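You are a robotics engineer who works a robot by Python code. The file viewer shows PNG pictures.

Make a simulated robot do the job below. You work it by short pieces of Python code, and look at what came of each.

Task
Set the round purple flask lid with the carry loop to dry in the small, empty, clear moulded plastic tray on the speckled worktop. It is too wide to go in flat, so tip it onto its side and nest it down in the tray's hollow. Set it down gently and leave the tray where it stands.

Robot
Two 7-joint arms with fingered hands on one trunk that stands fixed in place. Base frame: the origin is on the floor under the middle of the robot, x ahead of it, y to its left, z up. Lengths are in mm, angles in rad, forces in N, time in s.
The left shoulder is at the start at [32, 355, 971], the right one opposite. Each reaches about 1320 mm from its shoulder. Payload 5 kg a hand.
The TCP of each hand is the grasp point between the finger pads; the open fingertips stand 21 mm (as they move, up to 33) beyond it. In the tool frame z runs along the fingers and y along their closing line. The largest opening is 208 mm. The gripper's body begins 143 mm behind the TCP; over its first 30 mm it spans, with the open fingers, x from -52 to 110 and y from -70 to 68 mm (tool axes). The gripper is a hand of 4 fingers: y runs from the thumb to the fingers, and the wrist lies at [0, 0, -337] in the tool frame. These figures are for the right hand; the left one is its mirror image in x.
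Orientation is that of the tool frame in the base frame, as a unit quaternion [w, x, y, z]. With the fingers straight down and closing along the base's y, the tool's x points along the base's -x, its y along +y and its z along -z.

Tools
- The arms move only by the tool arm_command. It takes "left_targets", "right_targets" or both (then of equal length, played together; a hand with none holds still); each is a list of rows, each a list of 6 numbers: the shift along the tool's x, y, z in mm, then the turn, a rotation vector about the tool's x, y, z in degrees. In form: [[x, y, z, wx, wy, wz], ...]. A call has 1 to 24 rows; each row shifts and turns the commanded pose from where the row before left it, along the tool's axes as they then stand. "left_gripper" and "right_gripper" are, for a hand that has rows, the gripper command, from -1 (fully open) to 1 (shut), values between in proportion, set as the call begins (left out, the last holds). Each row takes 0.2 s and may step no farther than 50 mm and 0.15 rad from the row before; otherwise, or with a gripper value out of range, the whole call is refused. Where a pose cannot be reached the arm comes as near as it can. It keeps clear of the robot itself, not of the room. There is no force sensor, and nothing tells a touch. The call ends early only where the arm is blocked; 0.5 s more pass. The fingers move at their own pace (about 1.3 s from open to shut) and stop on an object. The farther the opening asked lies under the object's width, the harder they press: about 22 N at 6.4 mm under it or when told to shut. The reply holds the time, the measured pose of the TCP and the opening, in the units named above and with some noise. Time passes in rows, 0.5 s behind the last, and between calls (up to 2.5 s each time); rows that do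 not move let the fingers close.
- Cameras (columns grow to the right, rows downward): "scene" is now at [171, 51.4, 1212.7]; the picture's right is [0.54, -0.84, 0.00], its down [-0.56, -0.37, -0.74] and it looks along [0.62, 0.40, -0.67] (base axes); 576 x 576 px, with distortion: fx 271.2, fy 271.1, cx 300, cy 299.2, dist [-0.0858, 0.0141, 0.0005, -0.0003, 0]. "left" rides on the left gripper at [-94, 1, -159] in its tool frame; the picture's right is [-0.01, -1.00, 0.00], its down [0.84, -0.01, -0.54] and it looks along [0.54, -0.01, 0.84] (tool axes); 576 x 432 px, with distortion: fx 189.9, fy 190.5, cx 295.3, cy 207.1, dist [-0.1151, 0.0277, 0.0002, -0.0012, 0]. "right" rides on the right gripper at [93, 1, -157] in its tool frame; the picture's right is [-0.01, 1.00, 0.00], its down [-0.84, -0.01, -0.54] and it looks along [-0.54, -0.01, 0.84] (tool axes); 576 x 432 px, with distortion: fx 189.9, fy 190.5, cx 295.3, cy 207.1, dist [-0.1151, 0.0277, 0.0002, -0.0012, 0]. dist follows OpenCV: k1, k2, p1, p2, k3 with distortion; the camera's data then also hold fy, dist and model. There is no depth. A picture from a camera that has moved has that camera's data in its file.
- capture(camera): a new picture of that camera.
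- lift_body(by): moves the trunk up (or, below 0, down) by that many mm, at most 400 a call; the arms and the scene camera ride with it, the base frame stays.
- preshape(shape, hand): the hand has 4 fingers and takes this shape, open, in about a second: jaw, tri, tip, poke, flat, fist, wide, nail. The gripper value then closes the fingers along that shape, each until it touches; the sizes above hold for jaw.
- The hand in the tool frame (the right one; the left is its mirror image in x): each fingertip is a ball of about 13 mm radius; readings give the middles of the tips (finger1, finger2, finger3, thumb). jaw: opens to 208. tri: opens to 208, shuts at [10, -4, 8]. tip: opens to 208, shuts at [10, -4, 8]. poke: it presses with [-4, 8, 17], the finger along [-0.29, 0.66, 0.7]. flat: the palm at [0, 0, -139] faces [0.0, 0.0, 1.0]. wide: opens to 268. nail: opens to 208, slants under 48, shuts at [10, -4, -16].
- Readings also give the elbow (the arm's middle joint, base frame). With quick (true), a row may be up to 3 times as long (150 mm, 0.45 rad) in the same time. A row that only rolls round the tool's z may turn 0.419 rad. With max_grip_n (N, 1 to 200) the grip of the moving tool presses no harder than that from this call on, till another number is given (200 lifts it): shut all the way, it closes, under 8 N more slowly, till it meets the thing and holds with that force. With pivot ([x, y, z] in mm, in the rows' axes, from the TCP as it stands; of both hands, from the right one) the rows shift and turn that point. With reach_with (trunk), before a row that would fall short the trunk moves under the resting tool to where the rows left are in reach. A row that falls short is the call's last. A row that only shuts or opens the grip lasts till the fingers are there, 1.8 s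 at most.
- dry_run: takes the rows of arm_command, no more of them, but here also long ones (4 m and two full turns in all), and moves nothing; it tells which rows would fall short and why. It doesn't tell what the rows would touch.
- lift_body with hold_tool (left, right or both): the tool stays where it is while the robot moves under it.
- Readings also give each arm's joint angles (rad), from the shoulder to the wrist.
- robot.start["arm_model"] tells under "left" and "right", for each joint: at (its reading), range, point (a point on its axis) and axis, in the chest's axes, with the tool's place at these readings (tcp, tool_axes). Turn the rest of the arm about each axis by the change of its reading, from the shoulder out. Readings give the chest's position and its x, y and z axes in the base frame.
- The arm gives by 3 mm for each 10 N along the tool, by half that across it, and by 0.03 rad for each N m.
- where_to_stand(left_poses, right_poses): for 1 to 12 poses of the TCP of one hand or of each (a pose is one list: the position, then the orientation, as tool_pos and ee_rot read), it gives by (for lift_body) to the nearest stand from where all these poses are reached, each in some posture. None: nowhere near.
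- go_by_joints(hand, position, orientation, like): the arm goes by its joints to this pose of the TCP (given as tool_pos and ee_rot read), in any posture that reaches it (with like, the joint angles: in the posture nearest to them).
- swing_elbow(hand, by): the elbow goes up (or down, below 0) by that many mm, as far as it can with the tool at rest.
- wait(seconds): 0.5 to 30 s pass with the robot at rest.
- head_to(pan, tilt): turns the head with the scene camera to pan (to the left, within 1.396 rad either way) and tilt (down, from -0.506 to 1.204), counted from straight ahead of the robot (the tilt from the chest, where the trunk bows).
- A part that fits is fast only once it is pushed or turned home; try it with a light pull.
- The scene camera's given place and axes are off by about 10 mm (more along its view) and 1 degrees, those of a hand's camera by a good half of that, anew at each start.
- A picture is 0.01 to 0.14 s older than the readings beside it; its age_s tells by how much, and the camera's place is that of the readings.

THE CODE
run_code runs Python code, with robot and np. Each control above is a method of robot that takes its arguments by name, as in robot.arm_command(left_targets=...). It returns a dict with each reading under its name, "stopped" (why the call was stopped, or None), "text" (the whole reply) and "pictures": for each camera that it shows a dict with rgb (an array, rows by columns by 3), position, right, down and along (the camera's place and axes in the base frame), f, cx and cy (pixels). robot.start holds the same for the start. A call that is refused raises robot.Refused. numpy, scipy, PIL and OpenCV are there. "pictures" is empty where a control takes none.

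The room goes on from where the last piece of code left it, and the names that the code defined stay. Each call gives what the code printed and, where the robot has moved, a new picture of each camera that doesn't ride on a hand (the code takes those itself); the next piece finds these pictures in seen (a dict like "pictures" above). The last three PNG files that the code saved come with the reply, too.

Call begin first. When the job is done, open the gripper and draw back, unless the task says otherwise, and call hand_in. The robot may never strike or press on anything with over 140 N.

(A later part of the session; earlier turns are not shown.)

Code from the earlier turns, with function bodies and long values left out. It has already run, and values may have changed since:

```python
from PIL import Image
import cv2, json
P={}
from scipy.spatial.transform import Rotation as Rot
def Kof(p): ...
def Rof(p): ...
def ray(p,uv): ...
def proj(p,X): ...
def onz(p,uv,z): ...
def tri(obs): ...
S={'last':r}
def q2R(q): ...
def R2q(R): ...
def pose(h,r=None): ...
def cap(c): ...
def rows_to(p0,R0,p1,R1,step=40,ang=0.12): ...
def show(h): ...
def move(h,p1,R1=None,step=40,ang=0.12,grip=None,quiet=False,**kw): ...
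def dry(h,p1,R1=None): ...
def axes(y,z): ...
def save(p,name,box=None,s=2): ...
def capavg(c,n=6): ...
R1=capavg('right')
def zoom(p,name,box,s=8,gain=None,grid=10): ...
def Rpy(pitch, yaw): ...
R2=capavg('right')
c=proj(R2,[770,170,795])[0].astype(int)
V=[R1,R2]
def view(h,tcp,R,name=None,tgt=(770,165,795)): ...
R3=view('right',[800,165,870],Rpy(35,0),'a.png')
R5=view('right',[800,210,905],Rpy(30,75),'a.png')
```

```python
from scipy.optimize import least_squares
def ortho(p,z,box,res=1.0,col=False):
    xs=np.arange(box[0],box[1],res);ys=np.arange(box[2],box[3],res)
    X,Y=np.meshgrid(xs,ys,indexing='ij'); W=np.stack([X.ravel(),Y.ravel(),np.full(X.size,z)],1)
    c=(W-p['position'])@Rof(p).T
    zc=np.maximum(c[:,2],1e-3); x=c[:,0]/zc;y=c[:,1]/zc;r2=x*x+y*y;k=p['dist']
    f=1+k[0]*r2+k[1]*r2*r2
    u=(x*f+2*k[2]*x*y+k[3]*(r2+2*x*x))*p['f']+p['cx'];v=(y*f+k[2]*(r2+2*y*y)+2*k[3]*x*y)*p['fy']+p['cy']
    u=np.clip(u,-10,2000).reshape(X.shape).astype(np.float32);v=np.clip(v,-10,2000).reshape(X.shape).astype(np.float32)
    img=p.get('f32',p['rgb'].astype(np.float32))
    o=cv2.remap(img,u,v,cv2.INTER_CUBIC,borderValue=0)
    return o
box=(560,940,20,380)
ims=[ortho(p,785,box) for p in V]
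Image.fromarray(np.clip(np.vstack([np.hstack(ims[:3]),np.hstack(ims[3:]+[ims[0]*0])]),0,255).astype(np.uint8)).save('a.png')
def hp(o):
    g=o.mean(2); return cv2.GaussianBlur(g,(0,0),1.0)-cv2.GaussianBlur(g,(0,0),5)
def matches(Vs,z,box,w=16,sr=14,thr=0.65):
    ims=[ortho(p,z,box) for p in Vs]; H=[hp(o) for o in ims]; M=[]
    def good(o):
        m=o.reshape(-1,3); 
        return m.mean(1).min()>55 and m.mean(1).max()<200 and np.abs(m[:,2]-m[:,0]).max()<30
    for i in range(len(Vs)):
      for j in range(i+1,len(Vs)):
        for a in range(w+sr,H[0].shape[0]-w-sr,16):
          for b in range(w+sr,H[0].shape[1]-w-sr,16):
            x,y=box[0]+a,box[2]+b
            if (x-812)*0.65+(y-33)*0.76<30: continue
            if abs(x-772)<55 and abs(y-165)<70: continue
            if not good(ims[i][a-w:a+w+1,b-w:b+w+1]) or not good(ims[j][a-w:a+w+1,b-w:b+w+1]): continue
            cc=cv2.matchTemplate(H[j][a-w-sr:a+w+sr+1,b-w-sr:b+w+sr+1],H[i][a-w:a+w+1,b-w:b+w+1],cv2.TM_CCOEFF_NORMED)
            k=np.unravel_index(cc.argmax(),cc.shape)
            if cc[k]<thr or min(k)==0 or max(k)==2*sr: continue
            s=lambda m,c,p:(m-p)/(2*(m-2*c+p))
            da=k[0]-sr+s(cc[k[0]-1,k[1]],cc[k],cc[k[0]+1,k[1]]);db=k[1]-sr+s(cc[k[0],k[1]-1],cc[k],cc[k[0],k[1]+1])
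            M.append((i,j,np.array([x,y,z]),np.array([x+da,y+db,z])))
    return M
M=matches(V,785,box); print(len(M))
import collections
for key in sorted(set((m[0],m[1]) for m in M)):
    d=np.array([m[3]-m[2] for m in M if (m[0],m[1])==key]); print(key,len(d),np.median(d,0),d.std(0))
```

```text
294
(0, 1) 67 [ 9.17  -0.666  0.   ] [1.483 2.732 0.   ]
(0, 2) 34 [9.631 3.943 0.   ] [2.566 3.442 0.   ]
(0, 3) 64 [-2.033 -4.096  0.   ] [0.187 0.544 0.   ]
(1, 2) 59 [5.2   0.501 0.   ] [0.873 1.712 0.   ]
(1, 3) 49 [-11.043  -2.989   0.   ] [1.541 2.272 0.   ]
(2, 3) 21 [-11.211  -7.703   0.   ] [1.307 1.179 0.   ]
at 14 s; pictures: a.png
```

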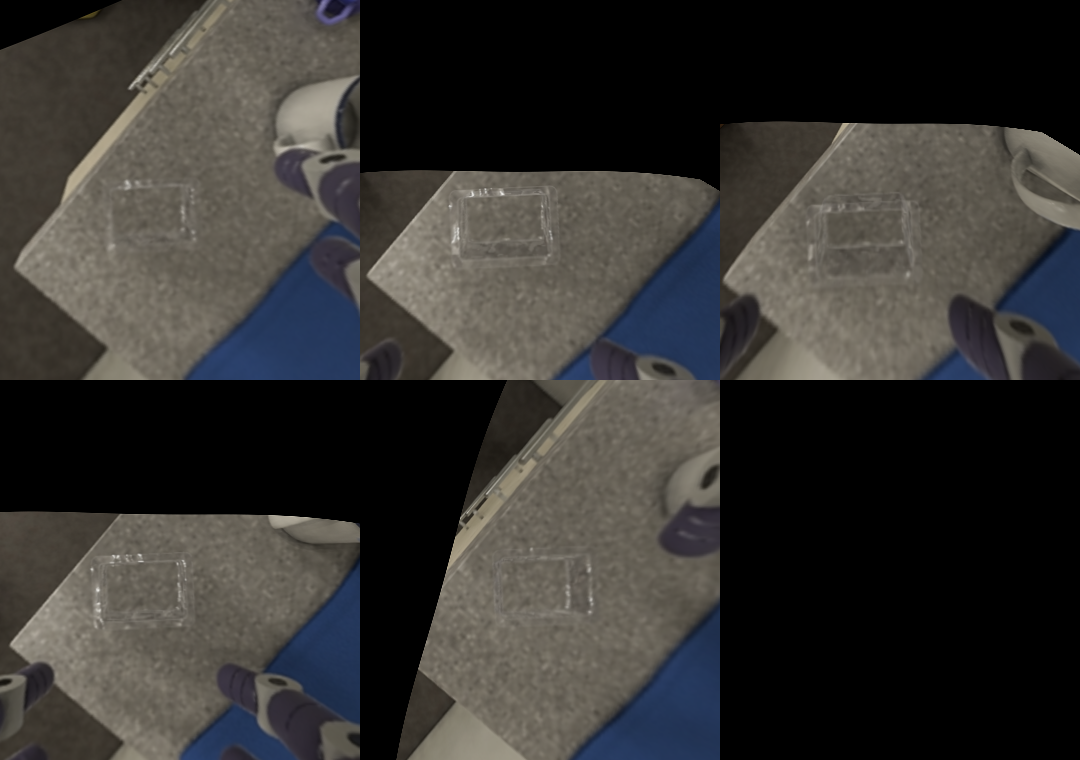

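```python
def corr(p,x):
    q=dict(p); Rc=Rof(p)
    q['position']=np.array(p['position'])+Rc.T@x[:3]
    Rn=Rot.from_rotvec(np.radians(x[3:6])).as_matrix()@Rc
    q['right'],q['down'],q['along']=Rn
    return q
def ncoord(p,X):
    c=Rof(p)@(X-p['position']); return c/c[2]
def calib(Vs,obs,x0=None,z0=790):
    I=np.array([o[0] for o in obs]);J=np.array([o[1] for o in obs]);A=np.array([o[2] for o in obs]);B=np.array([o[3] for o in obs])
    n=len(Vs)
    def f(x):
        C=[corr(corr(p,x[:6]),x[7+6*i:13+6*i]) for i,p in enumerate(Vs)]
        Rs=np.array([Rof(c) for c in C]);Os=np.array([c['position'] for c in C])
        def g(I,A):
            d=np.einsum('nji,nj->ni',Rs[I],A);o=Os[I];return (o+d*((x[6]-o[:,2])/d[:,2])[:,None])[:,:2]
        e=(g(I,A)-g(J,B)).ravel()/0.6
        e=np.sign(e)*np.sqrt(2*(np.sqrt(1+e*e)-1))
        return np.r_[e,x[:3]/5,x[3:6]/0.7,(x[7:].reshape(n,6)/[.5,.5,.5,.12,.12,.12]).ravel()]
    x=np.zeros(7+6*n);x[6]=z0
    s=least_squares(f,x); sd=np.sqrt(np.diag(np.linalg.inv(s.jac.T@s.jac)))
    print('mount',s.x[:6],'z',s.x[6],'sd',sd[:7],'rms',np.sqrt(np.mean(s.fun[:2*len(obs)]**2))*0.6); print(s.x[7:].reshape(n,6))
    return s.x,[corr(corr(p,s.x[:6]),s.x[7+6*i:13+6*i]) for i,p in enumerate(Vs)]
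obs=[(i,j,ncoord(V[i],a),ncoord(V[j],b)) for i,j,a,b in M]
x,C=calib(V,obs)
M=matches(C,x[6],box,thr=0.6); print(len(M), collections.Counter((m[0],m[1]) for m in M))
obs=[(i,j,ncoord(C[i],a),ncoord(C[j],b)) for i,j,a,b in M]
x,C=calib(V,obs); XR=x[:6].copy(); ZT=x[6]
# fingertip check
p=R3; tp,tR=p['tcp']
tips=tp+tR.apply(np.array(S['last']['right_fingertips']))
im=cv2.resize(p['rgb'],None,fx=2,fy=2,interpolation=cv2.INTER_CUBIC)
for q,col in [(p,(255,0,0)),(corr(p,XR),(0,255,0))]:
    for t in tips:
        d=t-q['position'];d/=np.linalg.norm(d);e1=np.cross(d,[0,0,1]);e1/=np.linalg.norm(e1);e2=np.cross(d,e1)
        uv=proj(q,[t+13*(np.cos(a)*e1+np.sin(a)*e2) for a in np.linspace(0,6.28,30)])
        cv2.polylines(im,[((uv+.5)*2).astype(np.int32)],True,col,1)
Image.fromarray(im[280:540,330:830]).resize((1250,650),Image.BICUBIC).save('a.png')
```

```text
mount [  4.342  -3.    -17.952  -0.072  -0.837  -0.076] z 797.2991393304085 sd [3.024 1.467 2.453 0.175 0.227 0.181 1.731] rms 0.15396360510007842
[[ 0.104 -0.108  0.074 -0.073 -0.12   0.032]
 [-0.099 -0.065 -1.283 -0.074  0.111 -0.064]
 [-0.493 -0.491  1.071  0.023  0.08   0.046]
 [ 0.535  0.634 -0.041  0.122 -0.095 -0.016]
 [ 0.     0.     0.     0.     0.     0.   ]]
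667 Counter({(0, 4): 106, (2, 4): 70, (0, 2): 69, (0, 3): 67, (2, 3): 63, (3, 4): 61, (0, 1): 60, (1, 3): 59, (1, 4): 57, (1, 2): 55})
mount [  5.811  -3.431 -17.264   0.178  -0.602   0.001] z 797.7927438528039 sd [0.724 1.016 1.064 0.08  0.194 0.134 1.45 ] rms 0.15988153919968826
[[ 0.065  0.367 -0.11  -0.194 -0.151 -0.023]
 [-0.173 -0.08  -1.368 -0.087  0.087 -0.06 ]
 [-0.808 -0.69   1.401  0.021  0.001 -0.032]
 [ 0.646  0.801 -0.451  0.094 -0.089  0.011]
 [ 0.33  -0.432  0.356  0.171  0.134  0.104]]
at 14 s; pictures: a.png
```

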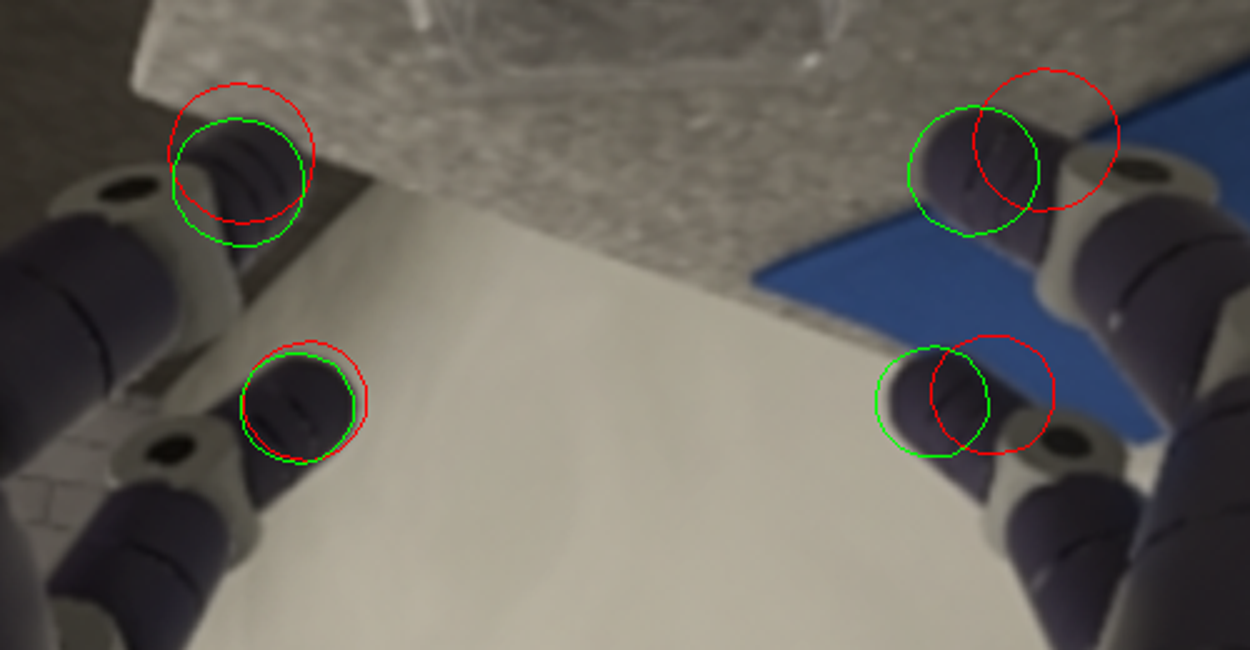

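```python
L={1:{'Fn':[(225,34.5),(300,28),(345,25.5)],'Fp':[(355,38),(350,70),(344,108)],'Fm':[(220,42),(229,72)],'Ff':[(250,118),(335,114)],
'In':[(245,44),(335,38.5)],'If':[(255,111.5),(330,107.5)],'Ip':[(343,45),(338,100)],'Im':[(231.5,52),(247,107)],'Bf':[(260,96),(325,92.5)],'Bn':[(300,33),(330,31)],'Bp':[(335,45),(330,85)],'Bm':[(242,50),(250,88)]},
2:{'Bn':[(262,99),(325,96)],'Fn':[(240,109),(340,103.5)],'In':[(260,114),(325,110.5)],'Bf':[(265,138),(322,135)],'If':[(268,154),(322,151.5)],'Ff':[(265,158.5),(325,156)],'Fp':[(346,110),(341,140)],'Fm':[(236,115),(246,140)],'Im':[(244,118),(256,150)],'Ip':[(337,115),(333,143)],'Bp':[(329,115),(327,132)],'Bm':[(255,115),(260,135)]},
3:{'Fn':[(242,61.5),(335,54.5)],'Fp':[(341,62),(338,125)],'Fm':[(236,70),(248,128)],'Ff':[(262,135.5),(330,132)],'In':[(250,70),(325,65)],'If':[(262,129),(325,126)],'Im':[(245,75),(254,124)],'Ip':[(333.5,72),(331.5,120)],'Bp':[(326,80),(325,110)],'Bm':[(253,78),(258,115)],'Bf':[(262,120),(320,117.5)]},
4:{'Bp':[(309,126),(343,119)],'Ip':[(308,139.5),(345,131)],'Fn':[(349,62),(354.5,128)],'Fm':[(282,77),(342,56.5)],'Im':[(290,80),(334,65)],'In':[(341,70),(348.5,125)]}}
def tres(t):
    cx,cy,a,zt,zb=t[:5]; hw={'F':t[5:7],'I':t[7:9],'B':t[9:11]}; e=[]
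    ex=np.array([np.cos(a),np.sin(a)]);ey=np.array([-np.sin(a),np.cos(a)])
    for i,d in L.items():
        for k,uvs in d.items():
            for uv in uvs:
                X=onz(C[i],uv,zb if k[0]=='B' else zt)[:2]-[cx,cy]; h=hw[k[0]]
                e.append({'n':-X@ex-h[0],'f':X@ex-h[0],'p':X@ey-h[1],'m':-X@ey-h[1]}[k[1]])
    return np.array(e)
s=least_squares(tres,[770,165,0,815,798,35,45,28,40,25,37],loss='soft_l1',f_scale=0.5); T=s.x
print('centre',T[:2],'yaw',np.degrees(T[2]),'ztop',T[3],'zbot',T[4],'flange',2*T[5:7],'inner',2*T[7:9],'floor',2*T[9:11],'rms',s.fun.std())
print('kettle base',onz(P['scene'],(204,268),805),'lid',tri([(C[0],(521,66)),(C[4],(463,177))]))
print('mug',onz(C[0],(455,169),875))
```

```text
centre [753.7  171.73] yaw 2.8579700742087226 ztop 819.5926139464984 zbot 799.0402206698176 flange [65.915 89.729] inner [52.274 77.064] floor [48.117 71.161] rms 0.5589695003954436
kettle base [513.064 569.661 805.   ] lid (array([515.68 , 376.214, 807.538]), [1.2, 1.2])
mug [664.279 338.572 875.   ]
at 14 s; pictures: none, as the robot has not moved
```

```python
show('right')
for tcp,R in [([520,370,930],Rpy(35,100)),([520,370,900],Rpy(55,90)),([540,360,900],Rpy(60,50)),([500,380,930],Rpy(25,130)),([516,376,830],Rpy(30,125)),([516,376,830],Rpy(45,125))]:
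    print(tcp); dry('right',tcp,R)
print(onz(P['scene'],(247,215),900),tri([(P['scene'],(247,212)),(P['left'],(339,170))]),tri([(P['scene'],(177,179)),(P['left'],(261,224))]))
```

```text
right pos [758.8 209.4 951.2] axes x,y,z [[-0.44, -0.747, -0.498], [-0.861, 0.509, -0.004], [0.257, 0.427, -0.867]] w 126.4 elbow [533.8, -344.3, 1057.0] q [1.765, 0.047, -1.194, 1.342, -1.662, 1.477, 1.845] stopped None
[520, 370, 930]
every row is in reach
right fingertips at the last pose, as now bent (base frame): [[450.0, 336.0, 908.0], [441.0, 383.0, 941.0], [589.0, 410.0, 941.0], [597.0, 364.0, 907.0]]
[520, 370, 900]
every row is in reach
right fingertips at the last pose, as now bent (base frame): [[445.0, 358.0, 873.0], [445.0, 392.0, 920.0], [595.0, 393.0, 920.0], [595.0, 360.0, 872.0]]
[540, 360, 900]
every row is in reach
right fingertips at the last pose, as now bent (base frame): [[478.0, 401.0, 872.0], [497.0, 423.0, 922.0], [612.0, 328.0, 922.0], [593.0, 305.0, 871.0]]
[500, 380, 930]
right hand would fall short: row 5 (row 5: the arm would meet the robot's body; short by 13.0 mm and 0.052 rad; the last pose is in reach with the trunk moved by 100.0 mm; with reach_with the robot looks for a place from which the rows are in reach)
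right fingertips at the last pose, as now bent (base frame): [[457.0, 312.0, 911.0], [423.0, 352.0, 936.0], [538.0, 450.0, 936.0], [572.0, 410.0, 911.0]]
[516, 376, 830]
every row is in reach
right fingertips at the last pose, as now bent (base frame): [[466.0, 314.0, 809.0], [437.0, 355.0, 838.0], [560.0, 442.0, 838.0], [589.0, 401.0, 809.0]]
[516, 376, 830]
every row is in reach
right fingertips at the last pose, as now bent (base frame): [[463.0, 319.0, 805.0], [439.0, 353.0, 846.0], [561.0, 440.0, 845.0], [585.0, 406.0, 804.0]]
[661.949 536.814 900.   ] (array([621.043, 498.283, 932.917]), [2.3, 2.3]) (array([ 523.783,  598.082, 1025.083]), [1.4, 1.4])
at 14 s; pictures: scene
```

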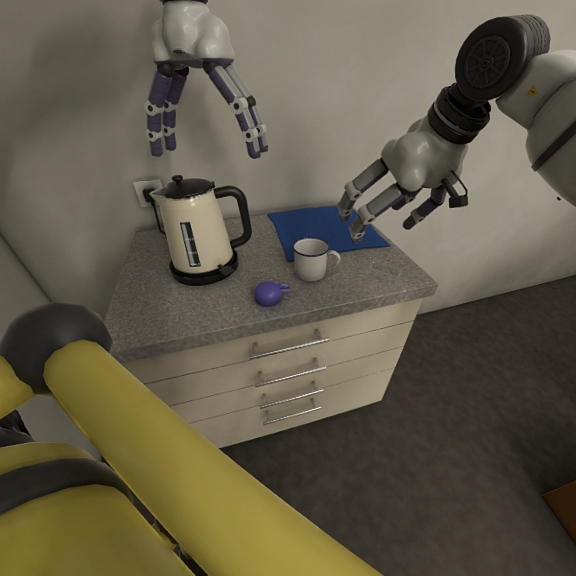

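```python
LID=(516,376,815)
move('right',[580,270,960],Rpy(35,85),quiet=True)
def view2(h,tcp,R,name,tgt,hw=(70,55),s=8,gain=1.3):
    move(h,tcp,R,quiet=True); S['last']=robot.wait(seconds=0.5); show(h)
    p=capavg(h); p['tcp']=pose(h); V.append(p); q=corr(p,XR)
    c=proj(q,tgt)[0].astype(int); print(c)
    zoom(q,name,(max(0,c[0]-hw[0]),max(0,c[1]-hw[1]),min(576,c[0]+hw[0]),c[1]+hw[1]),s,gain)
    return q
A1=view2('right',[510,385,915],Rpy(35,100),'a.png',LID)
A2=view2('right',[505,380,890],Rpy(55,80),'b.png',LID)
save(A2,'r.png')
```

```text
right pos [510.  384.2 917.5] axes x,y,z [[0.14, -0.805, -0.577], [-0.984, -0.179, 0.011], [-0.112, 0.566, -0.817]] w 126.4 elbow [527.5, -231.1, 993.2] q [1.637, -0.175, -1.131, 1.442, -1.52, 1.398, 1.447] stopped None
[283 123]
right pos [503.2 381.9 889.1] axes x,y,z [[-0.099, -0.564, -0.82], [-0.985, 0.173, -0.0], [0.142, 0.807, -0.573]] w 126.4 elbow [535.2, -316.3, 903.2] q [1.461, -0.002, -1.206, 1.88, -2.028, 1.091, 2.037] stopped None
[275 135]
at 20 s; pictures: scene, a.png, b.png, r.png
```

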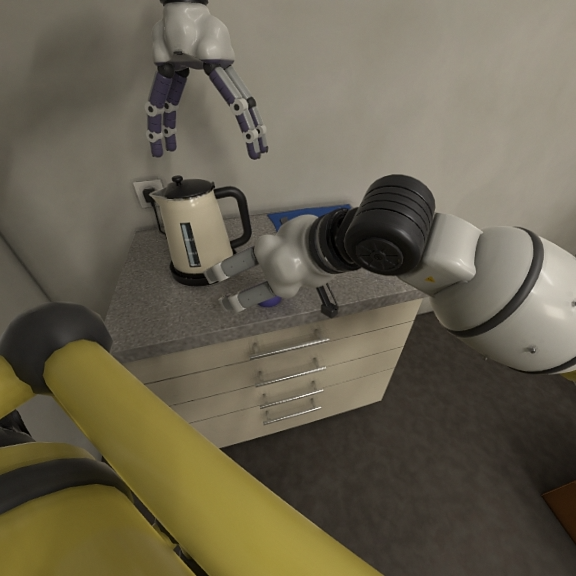

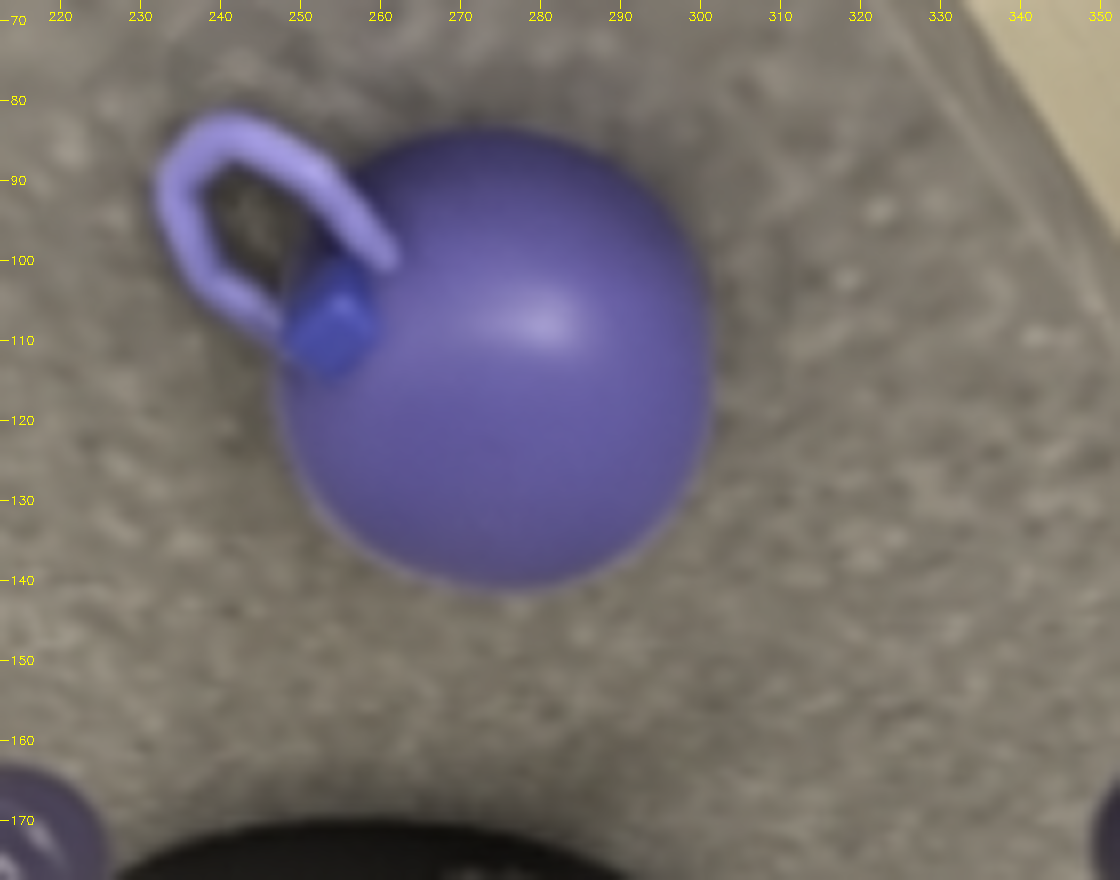

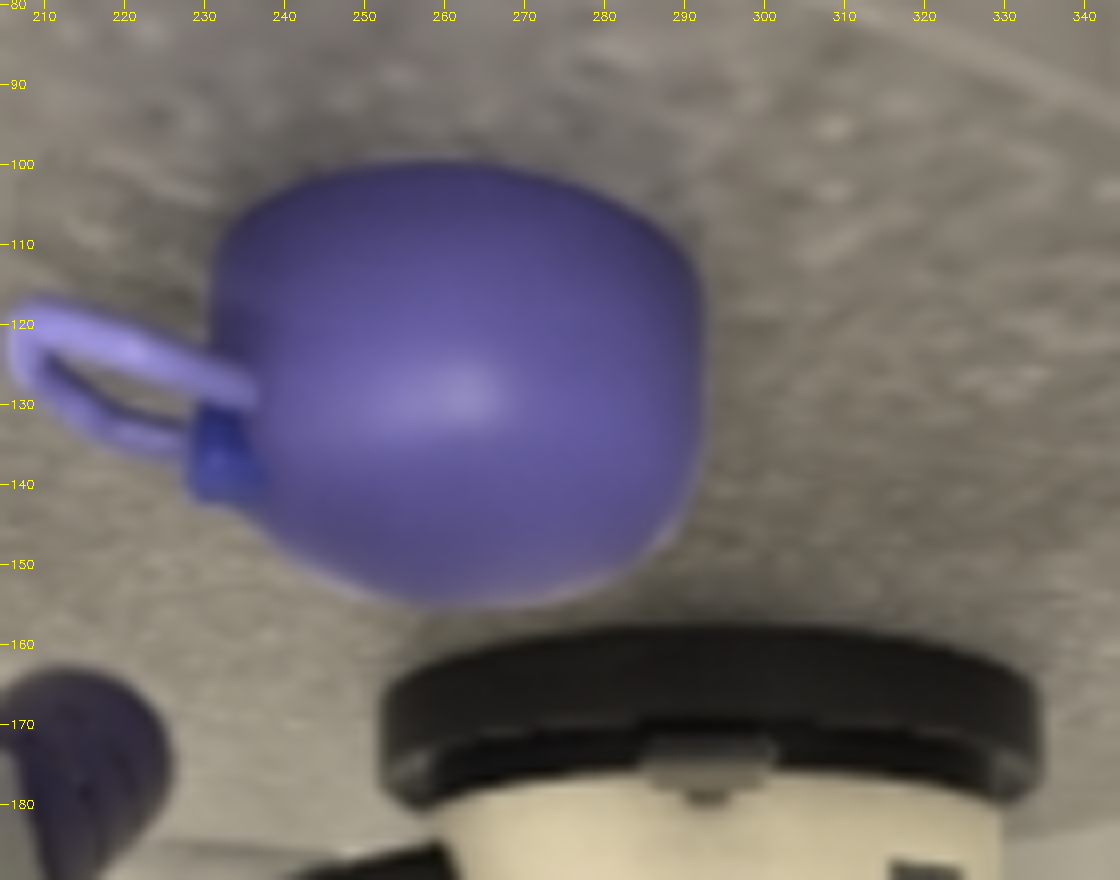

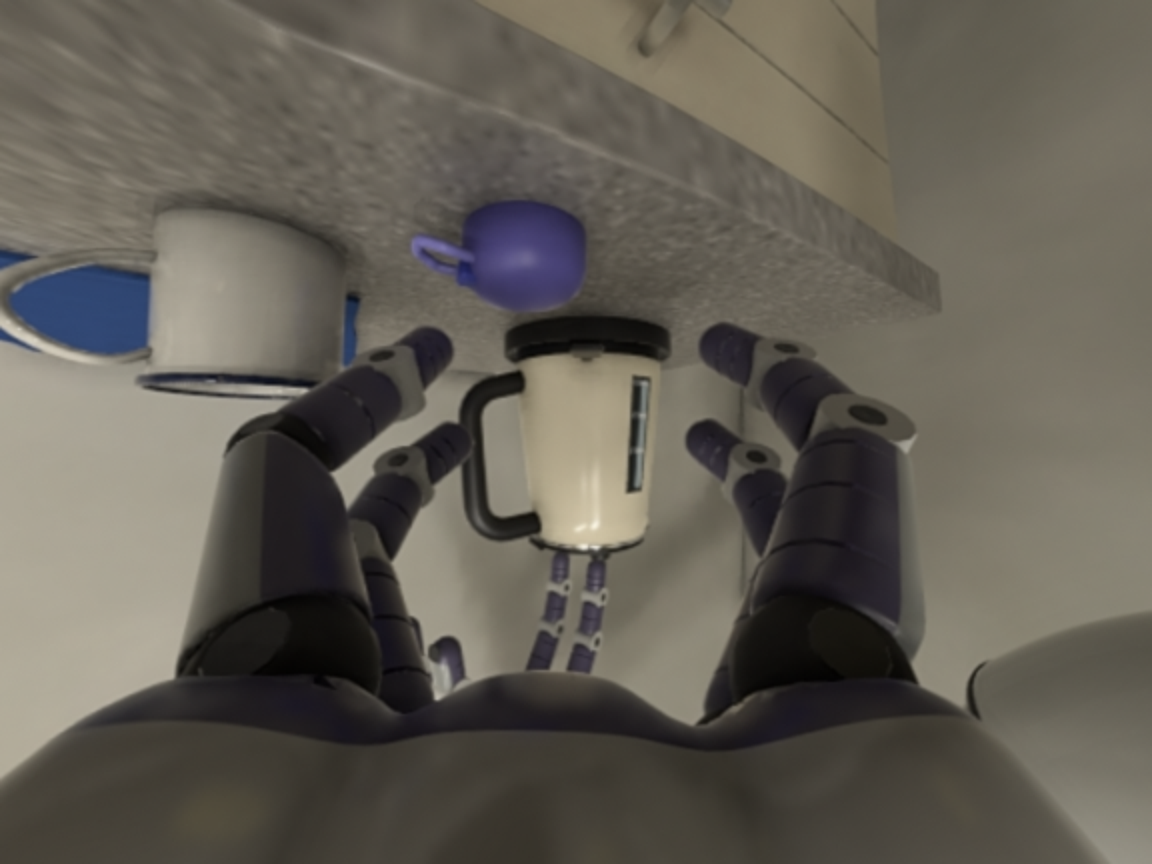

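```python
dry('right',[490,335,895],Rpy(75,60))
A3=view2('right',[490,335,895],Rpy(75,60),'a.png',LID)
save(A3,'r.png')
```

```text
every row is in reach
right fingertips at the last pose, as now bent (base frame): [[426.0, 372.0, 865.0], [433.0, 385.0, 921.0], [563.0, 311.0, 921.0], [556.0, 298.0, 865.0]]
right pos [490.2 334.5 895.1] axes x,y,z [[-0.129, -0.225, -0.966], [-0.866, 0.5, -0.001], [0.483, 0.836, -0.26]] w 126.4 elbow [509.9, -339.7, 790.0] q [1.234, 0.035, -1.288, 2.22, -2.822, 1.236, 2.548] stopped None
[286 127]
at 22 s; pictures: scene, a.png, r.png
```

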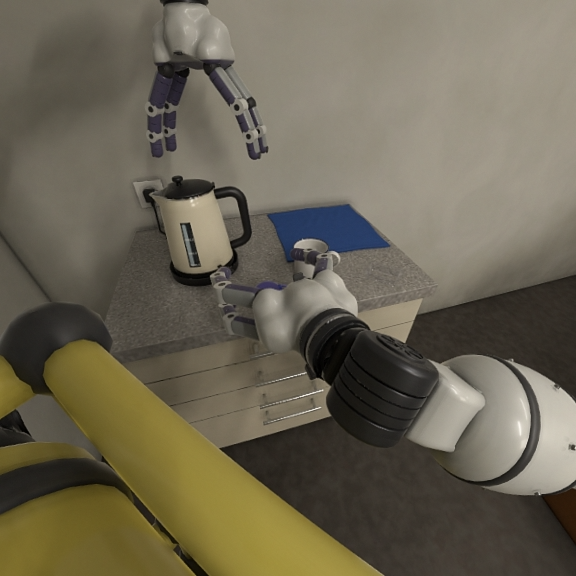

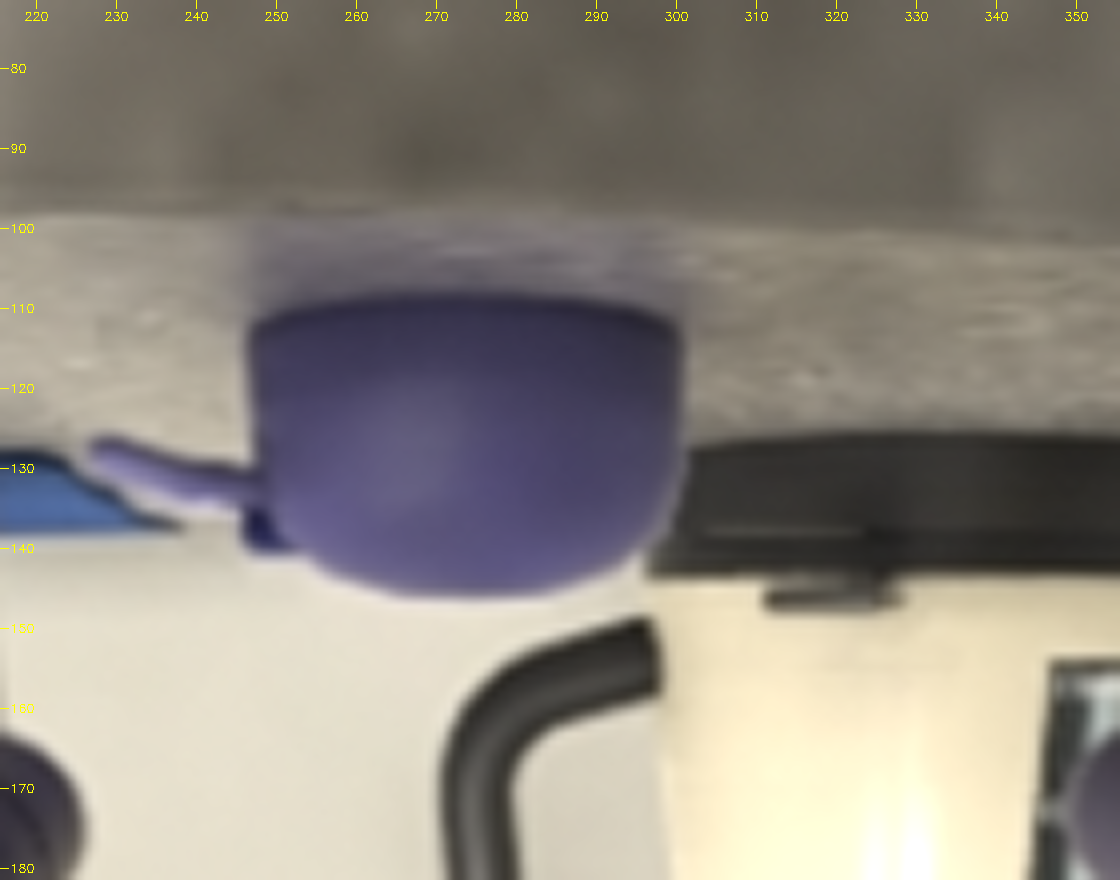

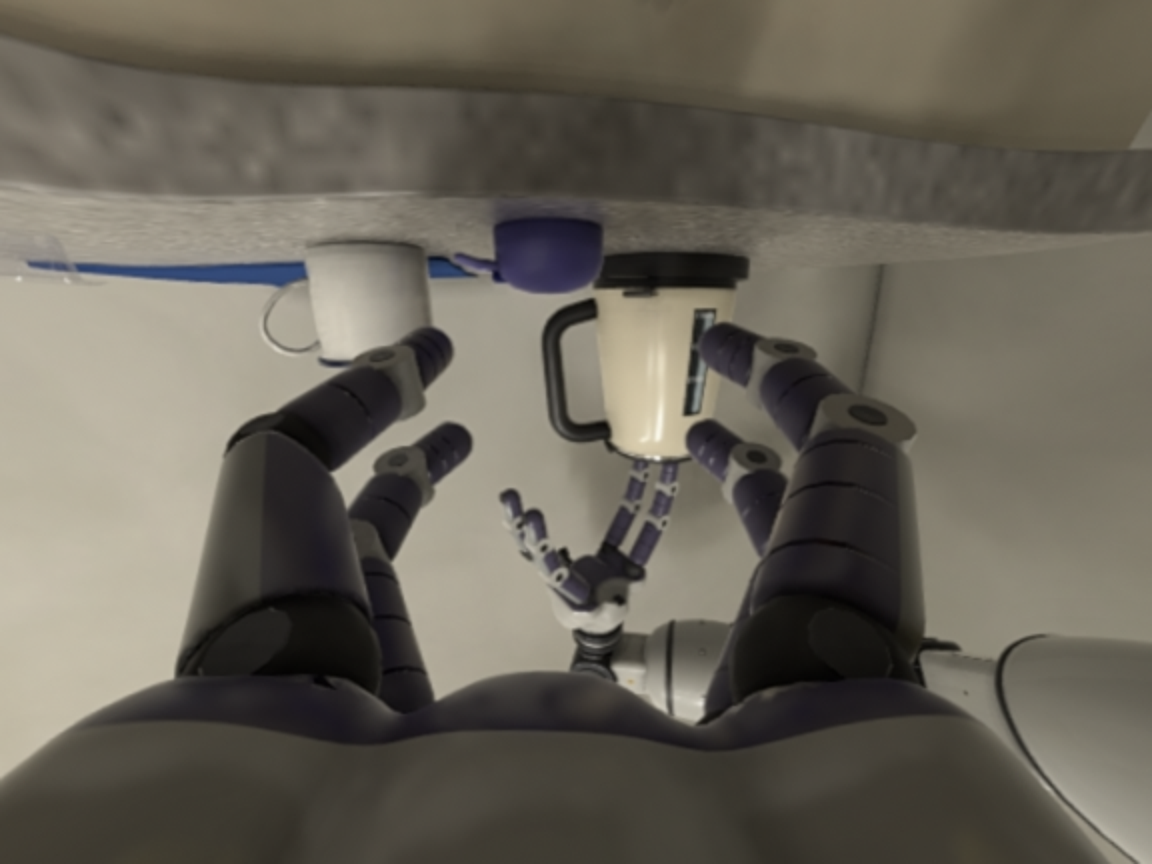

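```python
sil={'A1':[(274,83.5),(287,86.3),(296,93),(301.5,108),(300.5,122),(295,133),(286,139.7),(276,141.7),(263,139.5),(253,132),(248,121),(262,86)],
'A2':[(258,99.5),(246,101),(236,105),(231.3,113),(272,101),(285,106),(291.5,113),(292.7,125),(292,138),(288,147),(279,153),(262,155.3),(250,153),(240,147.5)],
'A3':[(274,108),(260,108.7),(250,110.7),(246.5,114),(247,124),(288,108.8),(298,111),(301,116),(300.7,126),(299,135),(293,142.3),(285,145.5),(274,146.7),(262,145),(256,142.3)],
'R1':[(552,33),(563.5,41),(556,62),(540,80),(520,95),(500,100.7),(479,75),(490,58),(510,43),(530,37)]}
VV={'A1':A1,'A2':A2,'A3':A3,'R1':C[0]}
def lidprof(R,h1,H,n,N=14):
    t=np.linspace(0,np.pi/2,N); return np.r_[R,R*np.cos(t)**(2/n)*1.0],np.r_[0,h1+(H-h1)*np.sin(t)**(2/n)]
def lidpts(R,h1,H,n,M=72):
    rr,hh=lidprof(R,h1,H,n); a=np.linspace(0,2*np.pi,M,endpoint=False)
    return np.stack([np.outer(rr,np.cos(a)).ravel(),np.outer(rr,np.sin(a)).ravel(),np.repeat(hh,M)],1)
from scipy.spatial import ConvexHull
def silres(p,W,uvs):
    uv=proj(p,W); eq=ConvexHull(uv).equations; return (np.array(uvs)@eq[:,:2].T+eq[:,2]).max(1)
def f(t):
    W=lidpts(*t[3:7])+t[:3]
    return np.concatenate([silres(VV[k],W,sil[k]) for k in sil])
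s=least_squares(f,[516,376,797,28,18,40,2.2],loss='soft_l1',diff_step=1e-4); LP=s.x
print(LP, s.fun.std()); print(s.fun.round(1))
print(np.array(lidprof(*LP[3:7])).round(1))
tip=tri([(A1,(235.5,87.5)),(A2,(208.5,119.5)),(A3,(228.5,127.5)),(C[0],(472,96))]); print('loop tip',tip)
blk=tri([(A1,(254,108)),(A2,(233,137)),(A3,(249.5,137.5)),(C[0],(497,84))]); print('block',blk)
for X in (tip[0],blk[0]):
    d=X-LP[:3]; print(np.degrees(np.arctan2(d[1],d[0])),np.hypot(d[0],d[1]),d[2])
print('box', tri([(P['right'],(140,133)),(R1,(55,67))]), tri([(P['right'],(98,160)),(P['left'],(515,175))]))
```

```text
code15:8: RuntimeWarning: divide by zero encountered in power
  t=np.linspace(0,np.pi/2,N); return np.r_[R,R*np.cos(t)**(2/n)*1.0],np.r_[0,h1+(H-h1)*np.sin(t)**(2/n)]
Traceback (most recent call last):
  File "code15", line 18, in <module>
    s=least_squares(f,[516,376,797,28,18,40,2.2],loss='soft_l1',diff_step=1e-4); LP=s.x
  File "code15", line 17, in f
    return np.concatenate([silres(VV[k],W,sil[k]) for k in sil])
                           ~~~~~~^^^^^^^^^^^^^^^^
  File "code15", line 14, in silres
    uv=proj(p,W); eq=ConvexHull(uv).equations; return (np.array(uvs)@eq[:,:2].T+eq[:,2]).max(1)
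                     ~~~~~~~~~~^^^^
ValueError: Points cannot contain NaN
at 22 s; pictures: none, as the robot has not moved
```

```python
s=least_squares(f,[520,370,797,28,18,40,2.2],bounds=([490,340,780,20,5,30,1.5],[550,400,810,40,29,55,4]),loss='soft_l1',diff_step=1e-4,x_scale=[1,1,1,1,1,1,.1]); LP=s.x
print(LP, s.fun.std()); print(s.fun.round(1))
print(np.array(lidprof(*LP[3:7])).round(1))
tip=tri([(A1,(235.5,87.5)),(A2,(208.5,119.5)),(A3,(228.5,127.5)),(C[0],(472,96))]); print('loop tip',tip)
blk=tri([(A1,(254,108)),(A2,(233,137)),(A3,(249.5,137.5)),(C[0],(497,84))]); print('block',blk)
for X in (tip[0],blk[0]):
    d=X-LP[:3]; print(np.degrees(np.arctan2(d[1],d[0])),np.hypot(d[0],d[1]),d[2])
print('box', tri([(P['right'],(140,133)),(R1,(55,67))]), tri([(P['right'],(98,160)),(P['left'],(515,175))]))
```

```text
[527.654 367.201 798.818  31.442  19.945  37.86    2.155] 0.7619627374432478
[-0.3  0.1  0.3  0.5 -0.7 -0.6  0.2  0.3  0.7  0.3 -0.4 -0.6  1.2  1.1  1.2 -0.1  1.2  1.1  0.2 -0.3 -1.  -0.9 -0.8 -1.2 -1.5 -2.1 -0.6 -0.6 -0.7
 -0.2 -0.1 -0.7 -0.9  0.  -0.3 -1.   0.2  0.4  0.6  0.2 -0.1 -0.5  1.2  0.9  0.4  0.7  0.9 -0.9 -0.6  0.7 -0.1]
[[31.4 31.4 31.2 30.6 29.5 28.1 26.2 24.  21.5 18.6 15.4 12.   8.3  4.4  0. ]
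 [ 0.  19.9 22.5 24.7 26.8 28.7 30.5 32.2 33.6 34.9 35.9 36.8 37.4 37.7 37.9]]
loop tip (array([569.777, 336.827, 813.182]), [0.5, 3.1, 1.6, 2.9])
block (array([550.213, 348.785, 825.816]), [0.4, 1.5, 0.5, 1.3])
-35.79461596869298 51.93180670548077 14.363957528873925
-39.22517858302288 29.1210083839143 26.997940455568482
box (array([ 891.376, -650.674,  380.678]), [1.3, 1.3]) (array([ 908.643, -613.348,  512.884]), [110.2, 110.2])
at 22 s; pictures: none, as the robot has not moved
```

```python
Vc=[corr(p,XR) for p in V]
M=matches(Vc[:5],ZT,(560,940,20,380),thr=0.6)
obs=[(i,j,ncoord(Vc[i],a),ncoord(Vc[j],b)) for i,j,a,b in M]
idx=[0,4,5,6]
M2=matches([Vc[i] for i in idx],ZT,(400,720,180,500),w=13,thr=0.6); print(collections.Counter((idx[m[0]],idx[m[1]]) for m in M2))
for key in sorted(set((m[0],m[1]) for m in M2)):
    d=np.array([m[3]-m[2] for m in M2 if (m[0],m[1])==key]); print(key,len(d),np.median(d,0),d.std(0))
    med=np.median(d,0)
    obs+=[(idx[i],idx[j],ncoord(Vc[idx[i]],a),ncoord(Vc[idx[j]],b)) for i,j,a,b in M2 if (i,j)==key and np.linalg.norm(b-a-med)<4]
I=np.array([o[0] for o in obs]);J=np.array([o[1] for o in obs]);A=np.array([o[2] for o in obs]);B=np.array([o[3] for o in obs])
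n=len(V); vi={'A1':5,'A2':6,'A3':7,'R1':0}
def ff(x):
    Cc=[corr(corr(p,x[:6]),x[13+6*i:19+6*i]) for i,p in enumerate(V)]
    Rs=np.array([Rof(c) for c in Cc]);Os=np.array([c['position'] for c in Cc])
    def g(I,A):
        d=np.einsum('nji,nj->ni',Rs[I],A);o=Os[I];return (o+d*((x[6]-o[:,2])/d[:,2])[:,None])[:,:2]
    e=(g(I,A)-g(J,B)).ravel()/0.8
    W=lidpts(*x[9:13])+[x[7],x[8],x[6]]
    e=np.r_[e,np.concatenate([silres(Cc[vi[k]],W,sil[k]) for k in sil])/0.4]
    e=np.sign(e)*np.sqrt(2*(np.sqrt(1+e*e)-1))
    return np.r_[e,x[:3]/10,x[3:6]/0.7,(x[13:].reshape(n,6)/[.7,.7,.7,.15,.15,.15]).ravel()]
x0=np.r_[XR,ZT,LP[:2],LP[3:7],np.zeros(6*n)]
s=least_squares(ff,x0,max_nfev=25); x=s.x; sd=np.sqrt(np.diag(np.linalg.inv(s.jac.T@s.jac)))
print(x[:13]);print(sd[:13]);print(x[13:].reshape(n,6)); print((s.fun[2*len(obs):2*len(obs)+51]*.4).round(1))
C=[corr(corr(p,x[:6]),x[13+6*i:19+6*i]) for i,p in enumerate(V)]
XR=x[:6].copy();ZT=x[6];LP=np.r_[x[7],x[8],x[6],x[9:13]]
s=least_squares(tres,T,loss='soft_l1',f_scale=0.5); T=s.x
print('centre',T[:2],'yaw',np.degrees(T[2]),'ztop',T[3],'zbot',T[4],'flange',2*T[5:7],'inner',2*T[7:9],'floor',2*T[9:11],'rms',s.fun.std())
tip=tri([(C[5],(235.5,87.5)),(C[6],(208.5,119.5)),(C[7],(228.5,127.5))]); blk=tri([(C[5],(254,108)),(C[6],(233,137)),(C[7],(249.5,137.5)),(C[0],(497,84))])
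for X in (tip,blk):
    d=X[0]-LP[:3]; print(X,np.degrees(np.arctan2(d[1],d[0])),np.hypot(d[0],d[1]),d[2])
```

```text
Counter({(0, 4): 56, (5, 6): 56, (0, 5): 34, (4, 6): 30, (0, 6): 25, (4, 5): 22})
(0, 1) 56 [-2.638  0.44   0.   ] [0.586 0.484 0.   ]
(0, 2) 34 [-0.6   0.17  0.  ] [1.572 1.239 0.   ]
(0, 3) 25 [-1.365 -0.193  0.   ] [2.531 2.092 0.   ]
(1, 2) 22 [ 2.454 -0.489  0.   ] [0.734 0.677 0.   ]
(1, 3) 30 [ 1.404 -0.968  0.   ] [1.641 1.09  0.   ]
(2, 3) 56 [ 0.832 -1.901  0.   ] [2.535 1.496 0.   ]
[  6.317  -1.93  -17.423   0.16   -0.428   0.012 799.752 528.469 368.706  31.855  12.504  37.774   2.568]
[0.498 1.053 0.611 0.079 0.14  0.092 1.091 0.747 0.802 0.195 2.433 0.477 0.222]
[[ 0.583  0.145 -0.281 -0.223 -0.114 -0.05 ]
 [-0.283 -0.192 -1.128 -0.058  0.075 -0.05 ]
 [-0.948 -0.741  1.997  0.07  -0.036 -0.048]
 [ 0.662  0.531 -0.695  0.087 -0.08   0.003]
 [ 0.184 -0.574  0.464  0.156  0.127  0.074]
 [-0.45  -0.232  0.227  0.014  0.07   0.006]
 [-0.003  1.271 -0.228  0.037 -0.011  0.071]
 [ 0.287 -0.218 -0.441 -0.075 -0.051 -0.004]]
[-0.   0.3  0.4  0.3 -0.3 -0.2  0.2  0.2  0.6  0.5 -0.  -0.4  0.2  0.1  0.3 -0.3  0.2  0.3 -0.3 -0.3 -0.1  0.4  0.3 -0.2 -0.4 -0.6  0.1  0.1 -0.
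 -0.2 -0.1 -0.  -0.3 -0.  -0.3 -0.3 -0.   0.1  0.4 -0.1 -0.3 -0.   0.1 -0.2 -0.3  0.5  0.5 -0.2 -0.1  0.5 -0.2]
centre [754.09  171.678] yaw 2.7548893272241277 ztop 821.4513781355749 zbot 800.9927838562638 flange [65.664 89.342] inner [52.071 76.73 ] floor [47.915 70.839] rms 0.5576832105104762
(array([570.467, 336.446, 813.928]), [0.8, 1.4, 0.9]) -37.52893138420567 52.95763084058521 14.175877251253723
(array([551.177, 349.686, 826.813]), [0.2, 0.3, 0.2, 0.6]) -39.94979990871894 29.62150875982387 27.061217495168535
at 22 s; pictures: none, as the robot has not moved
```

```python
move('right',[490,320,940],Rpy(60,70),quiet=True)
move('right',[540,250,980],Rpy(35,100))
ims=[]
for sh in ['tri','tip']:
    r=robot.preshape(shape=sh,hand='right'); S['last']=r
    print(sh,r['right_width'],r['right_fingertips'])
    for g in [0.1,0.4]:
        r=robot.arm_command(right_targets=[[0]*6],right_gripper=g); S['last']=r
        print(g,r['right_width'],r['right_fingertips'])
    ims.append(np.hstack([cap('right')['rgb'],cap('scene')['rgb'][:432]]))
Image.fromarray(np.vstack(ims)).save('a.png')
```

```text
right pos [538.6 249.1 981.1] axes x,y,z [[0.141, -0.803, -0.579], [-0.985, -0.173, 0.001], [-0.101, 0.57, -0.816]] w 126.4 elbow [540.6, -344.1, 1010.8] q [1.656, 0.042, -1.026, 1.597, -1.414, 1.504, 1.431] stopped None
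tri 197.5 [[29.0, 115.2, 8.8], [-28.6, 115.1, 8.4], [-29.1, -115.4, 9.5], [29.1, -115.0, 8.8]]
0.1 93.0 [[28.8, 59.1, 8.0], [-29.0, 58.6, 8.9], [-29.7, -59.0, 7.8], [29.0, -58.5, 7.7]]
0.4 61.8 [[29.0, 43.1, 7.8], [-29.1, 43.3, 8.3], [-28.8, -42.7, 9.3], [28.6, -43.8, 8.4]]
tip 196.8 [[29.0, 115.8, 8.5], [-28.7, 116.3, 8.8], [-28.9, -115.0, 8.4], [28.9, -115.2, 10.4]]
0.1 93.4 [[28.9, 58.9, 7.9], [-29.1, 59.3, 7.8], [-29.4, -58.8, 7.8], [28.5, -60.2, 8.3]]
0.4 61.0 [[29.0, 41.1, 7.7], [-28.8, 41.0, 8.3], [-28.6, -41.2, 8.0], [29.2, -43.5, 7.3]]
at 34 s; pictures: scene, a.png
```

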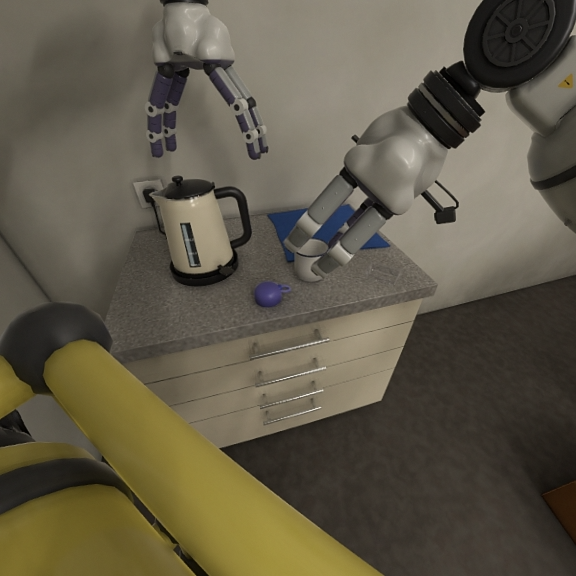

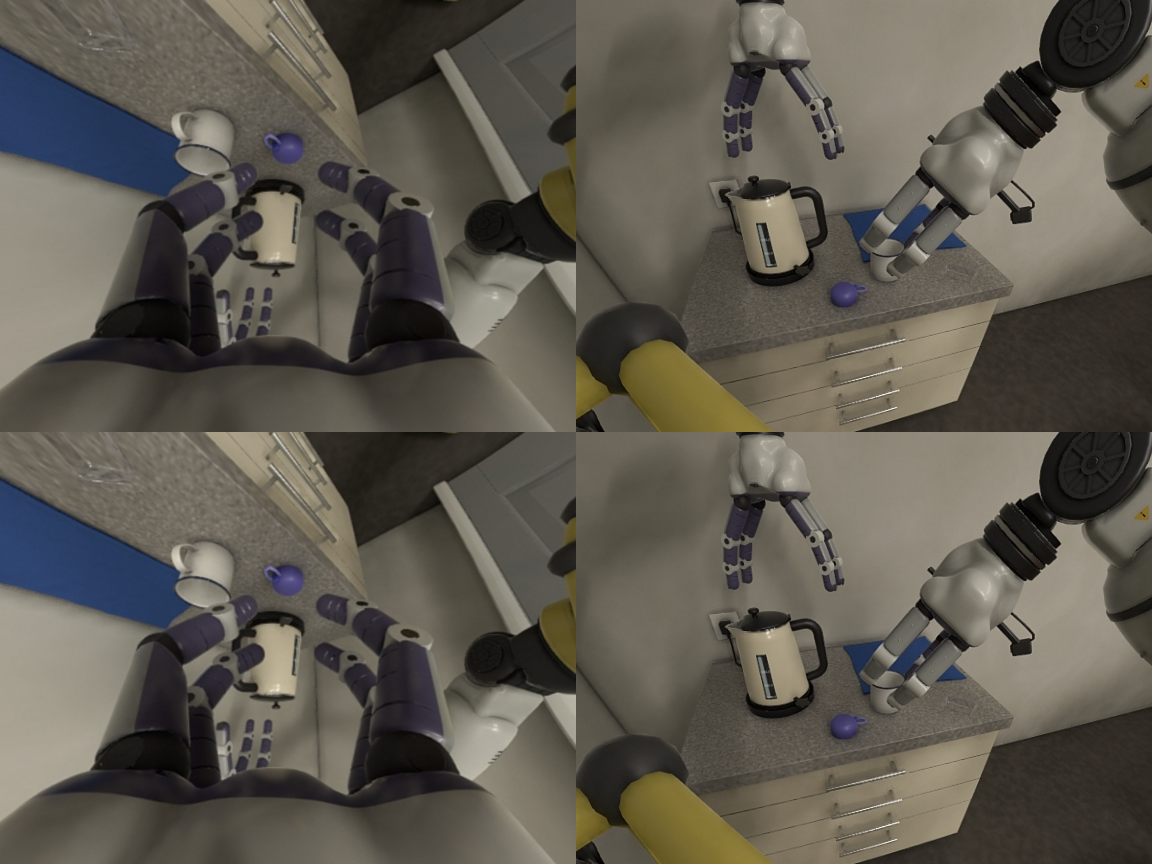

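```python
r=robot.preshape(shape='jaw',hand='right'); S['last']=r
r=robot.arm_command(right_targets=[[0]*6],right_gripper=0.25); S['last']=r; print(r['right_width'],r['right_fingertips'])
B1=capavg('right'); B1['tcp']=pose('right'); B1=corr(B1,XR)
zoom(B1,'a.png',(150,85,270,190),8)
zoom(C[6],'b.png',(0,85,190,215),6)
zoom(C[2],'c.png',(400,0,576,170),6)
```

```text
79.3 [[29.4, 50.4, 7.5], [-28.4, 50.9, 8.4], [-29.0, -49.8, 7.5], [29.4, -52.6, 8.3]]
at 38 s; pictures: scene, a.png, b.png, c.png
```

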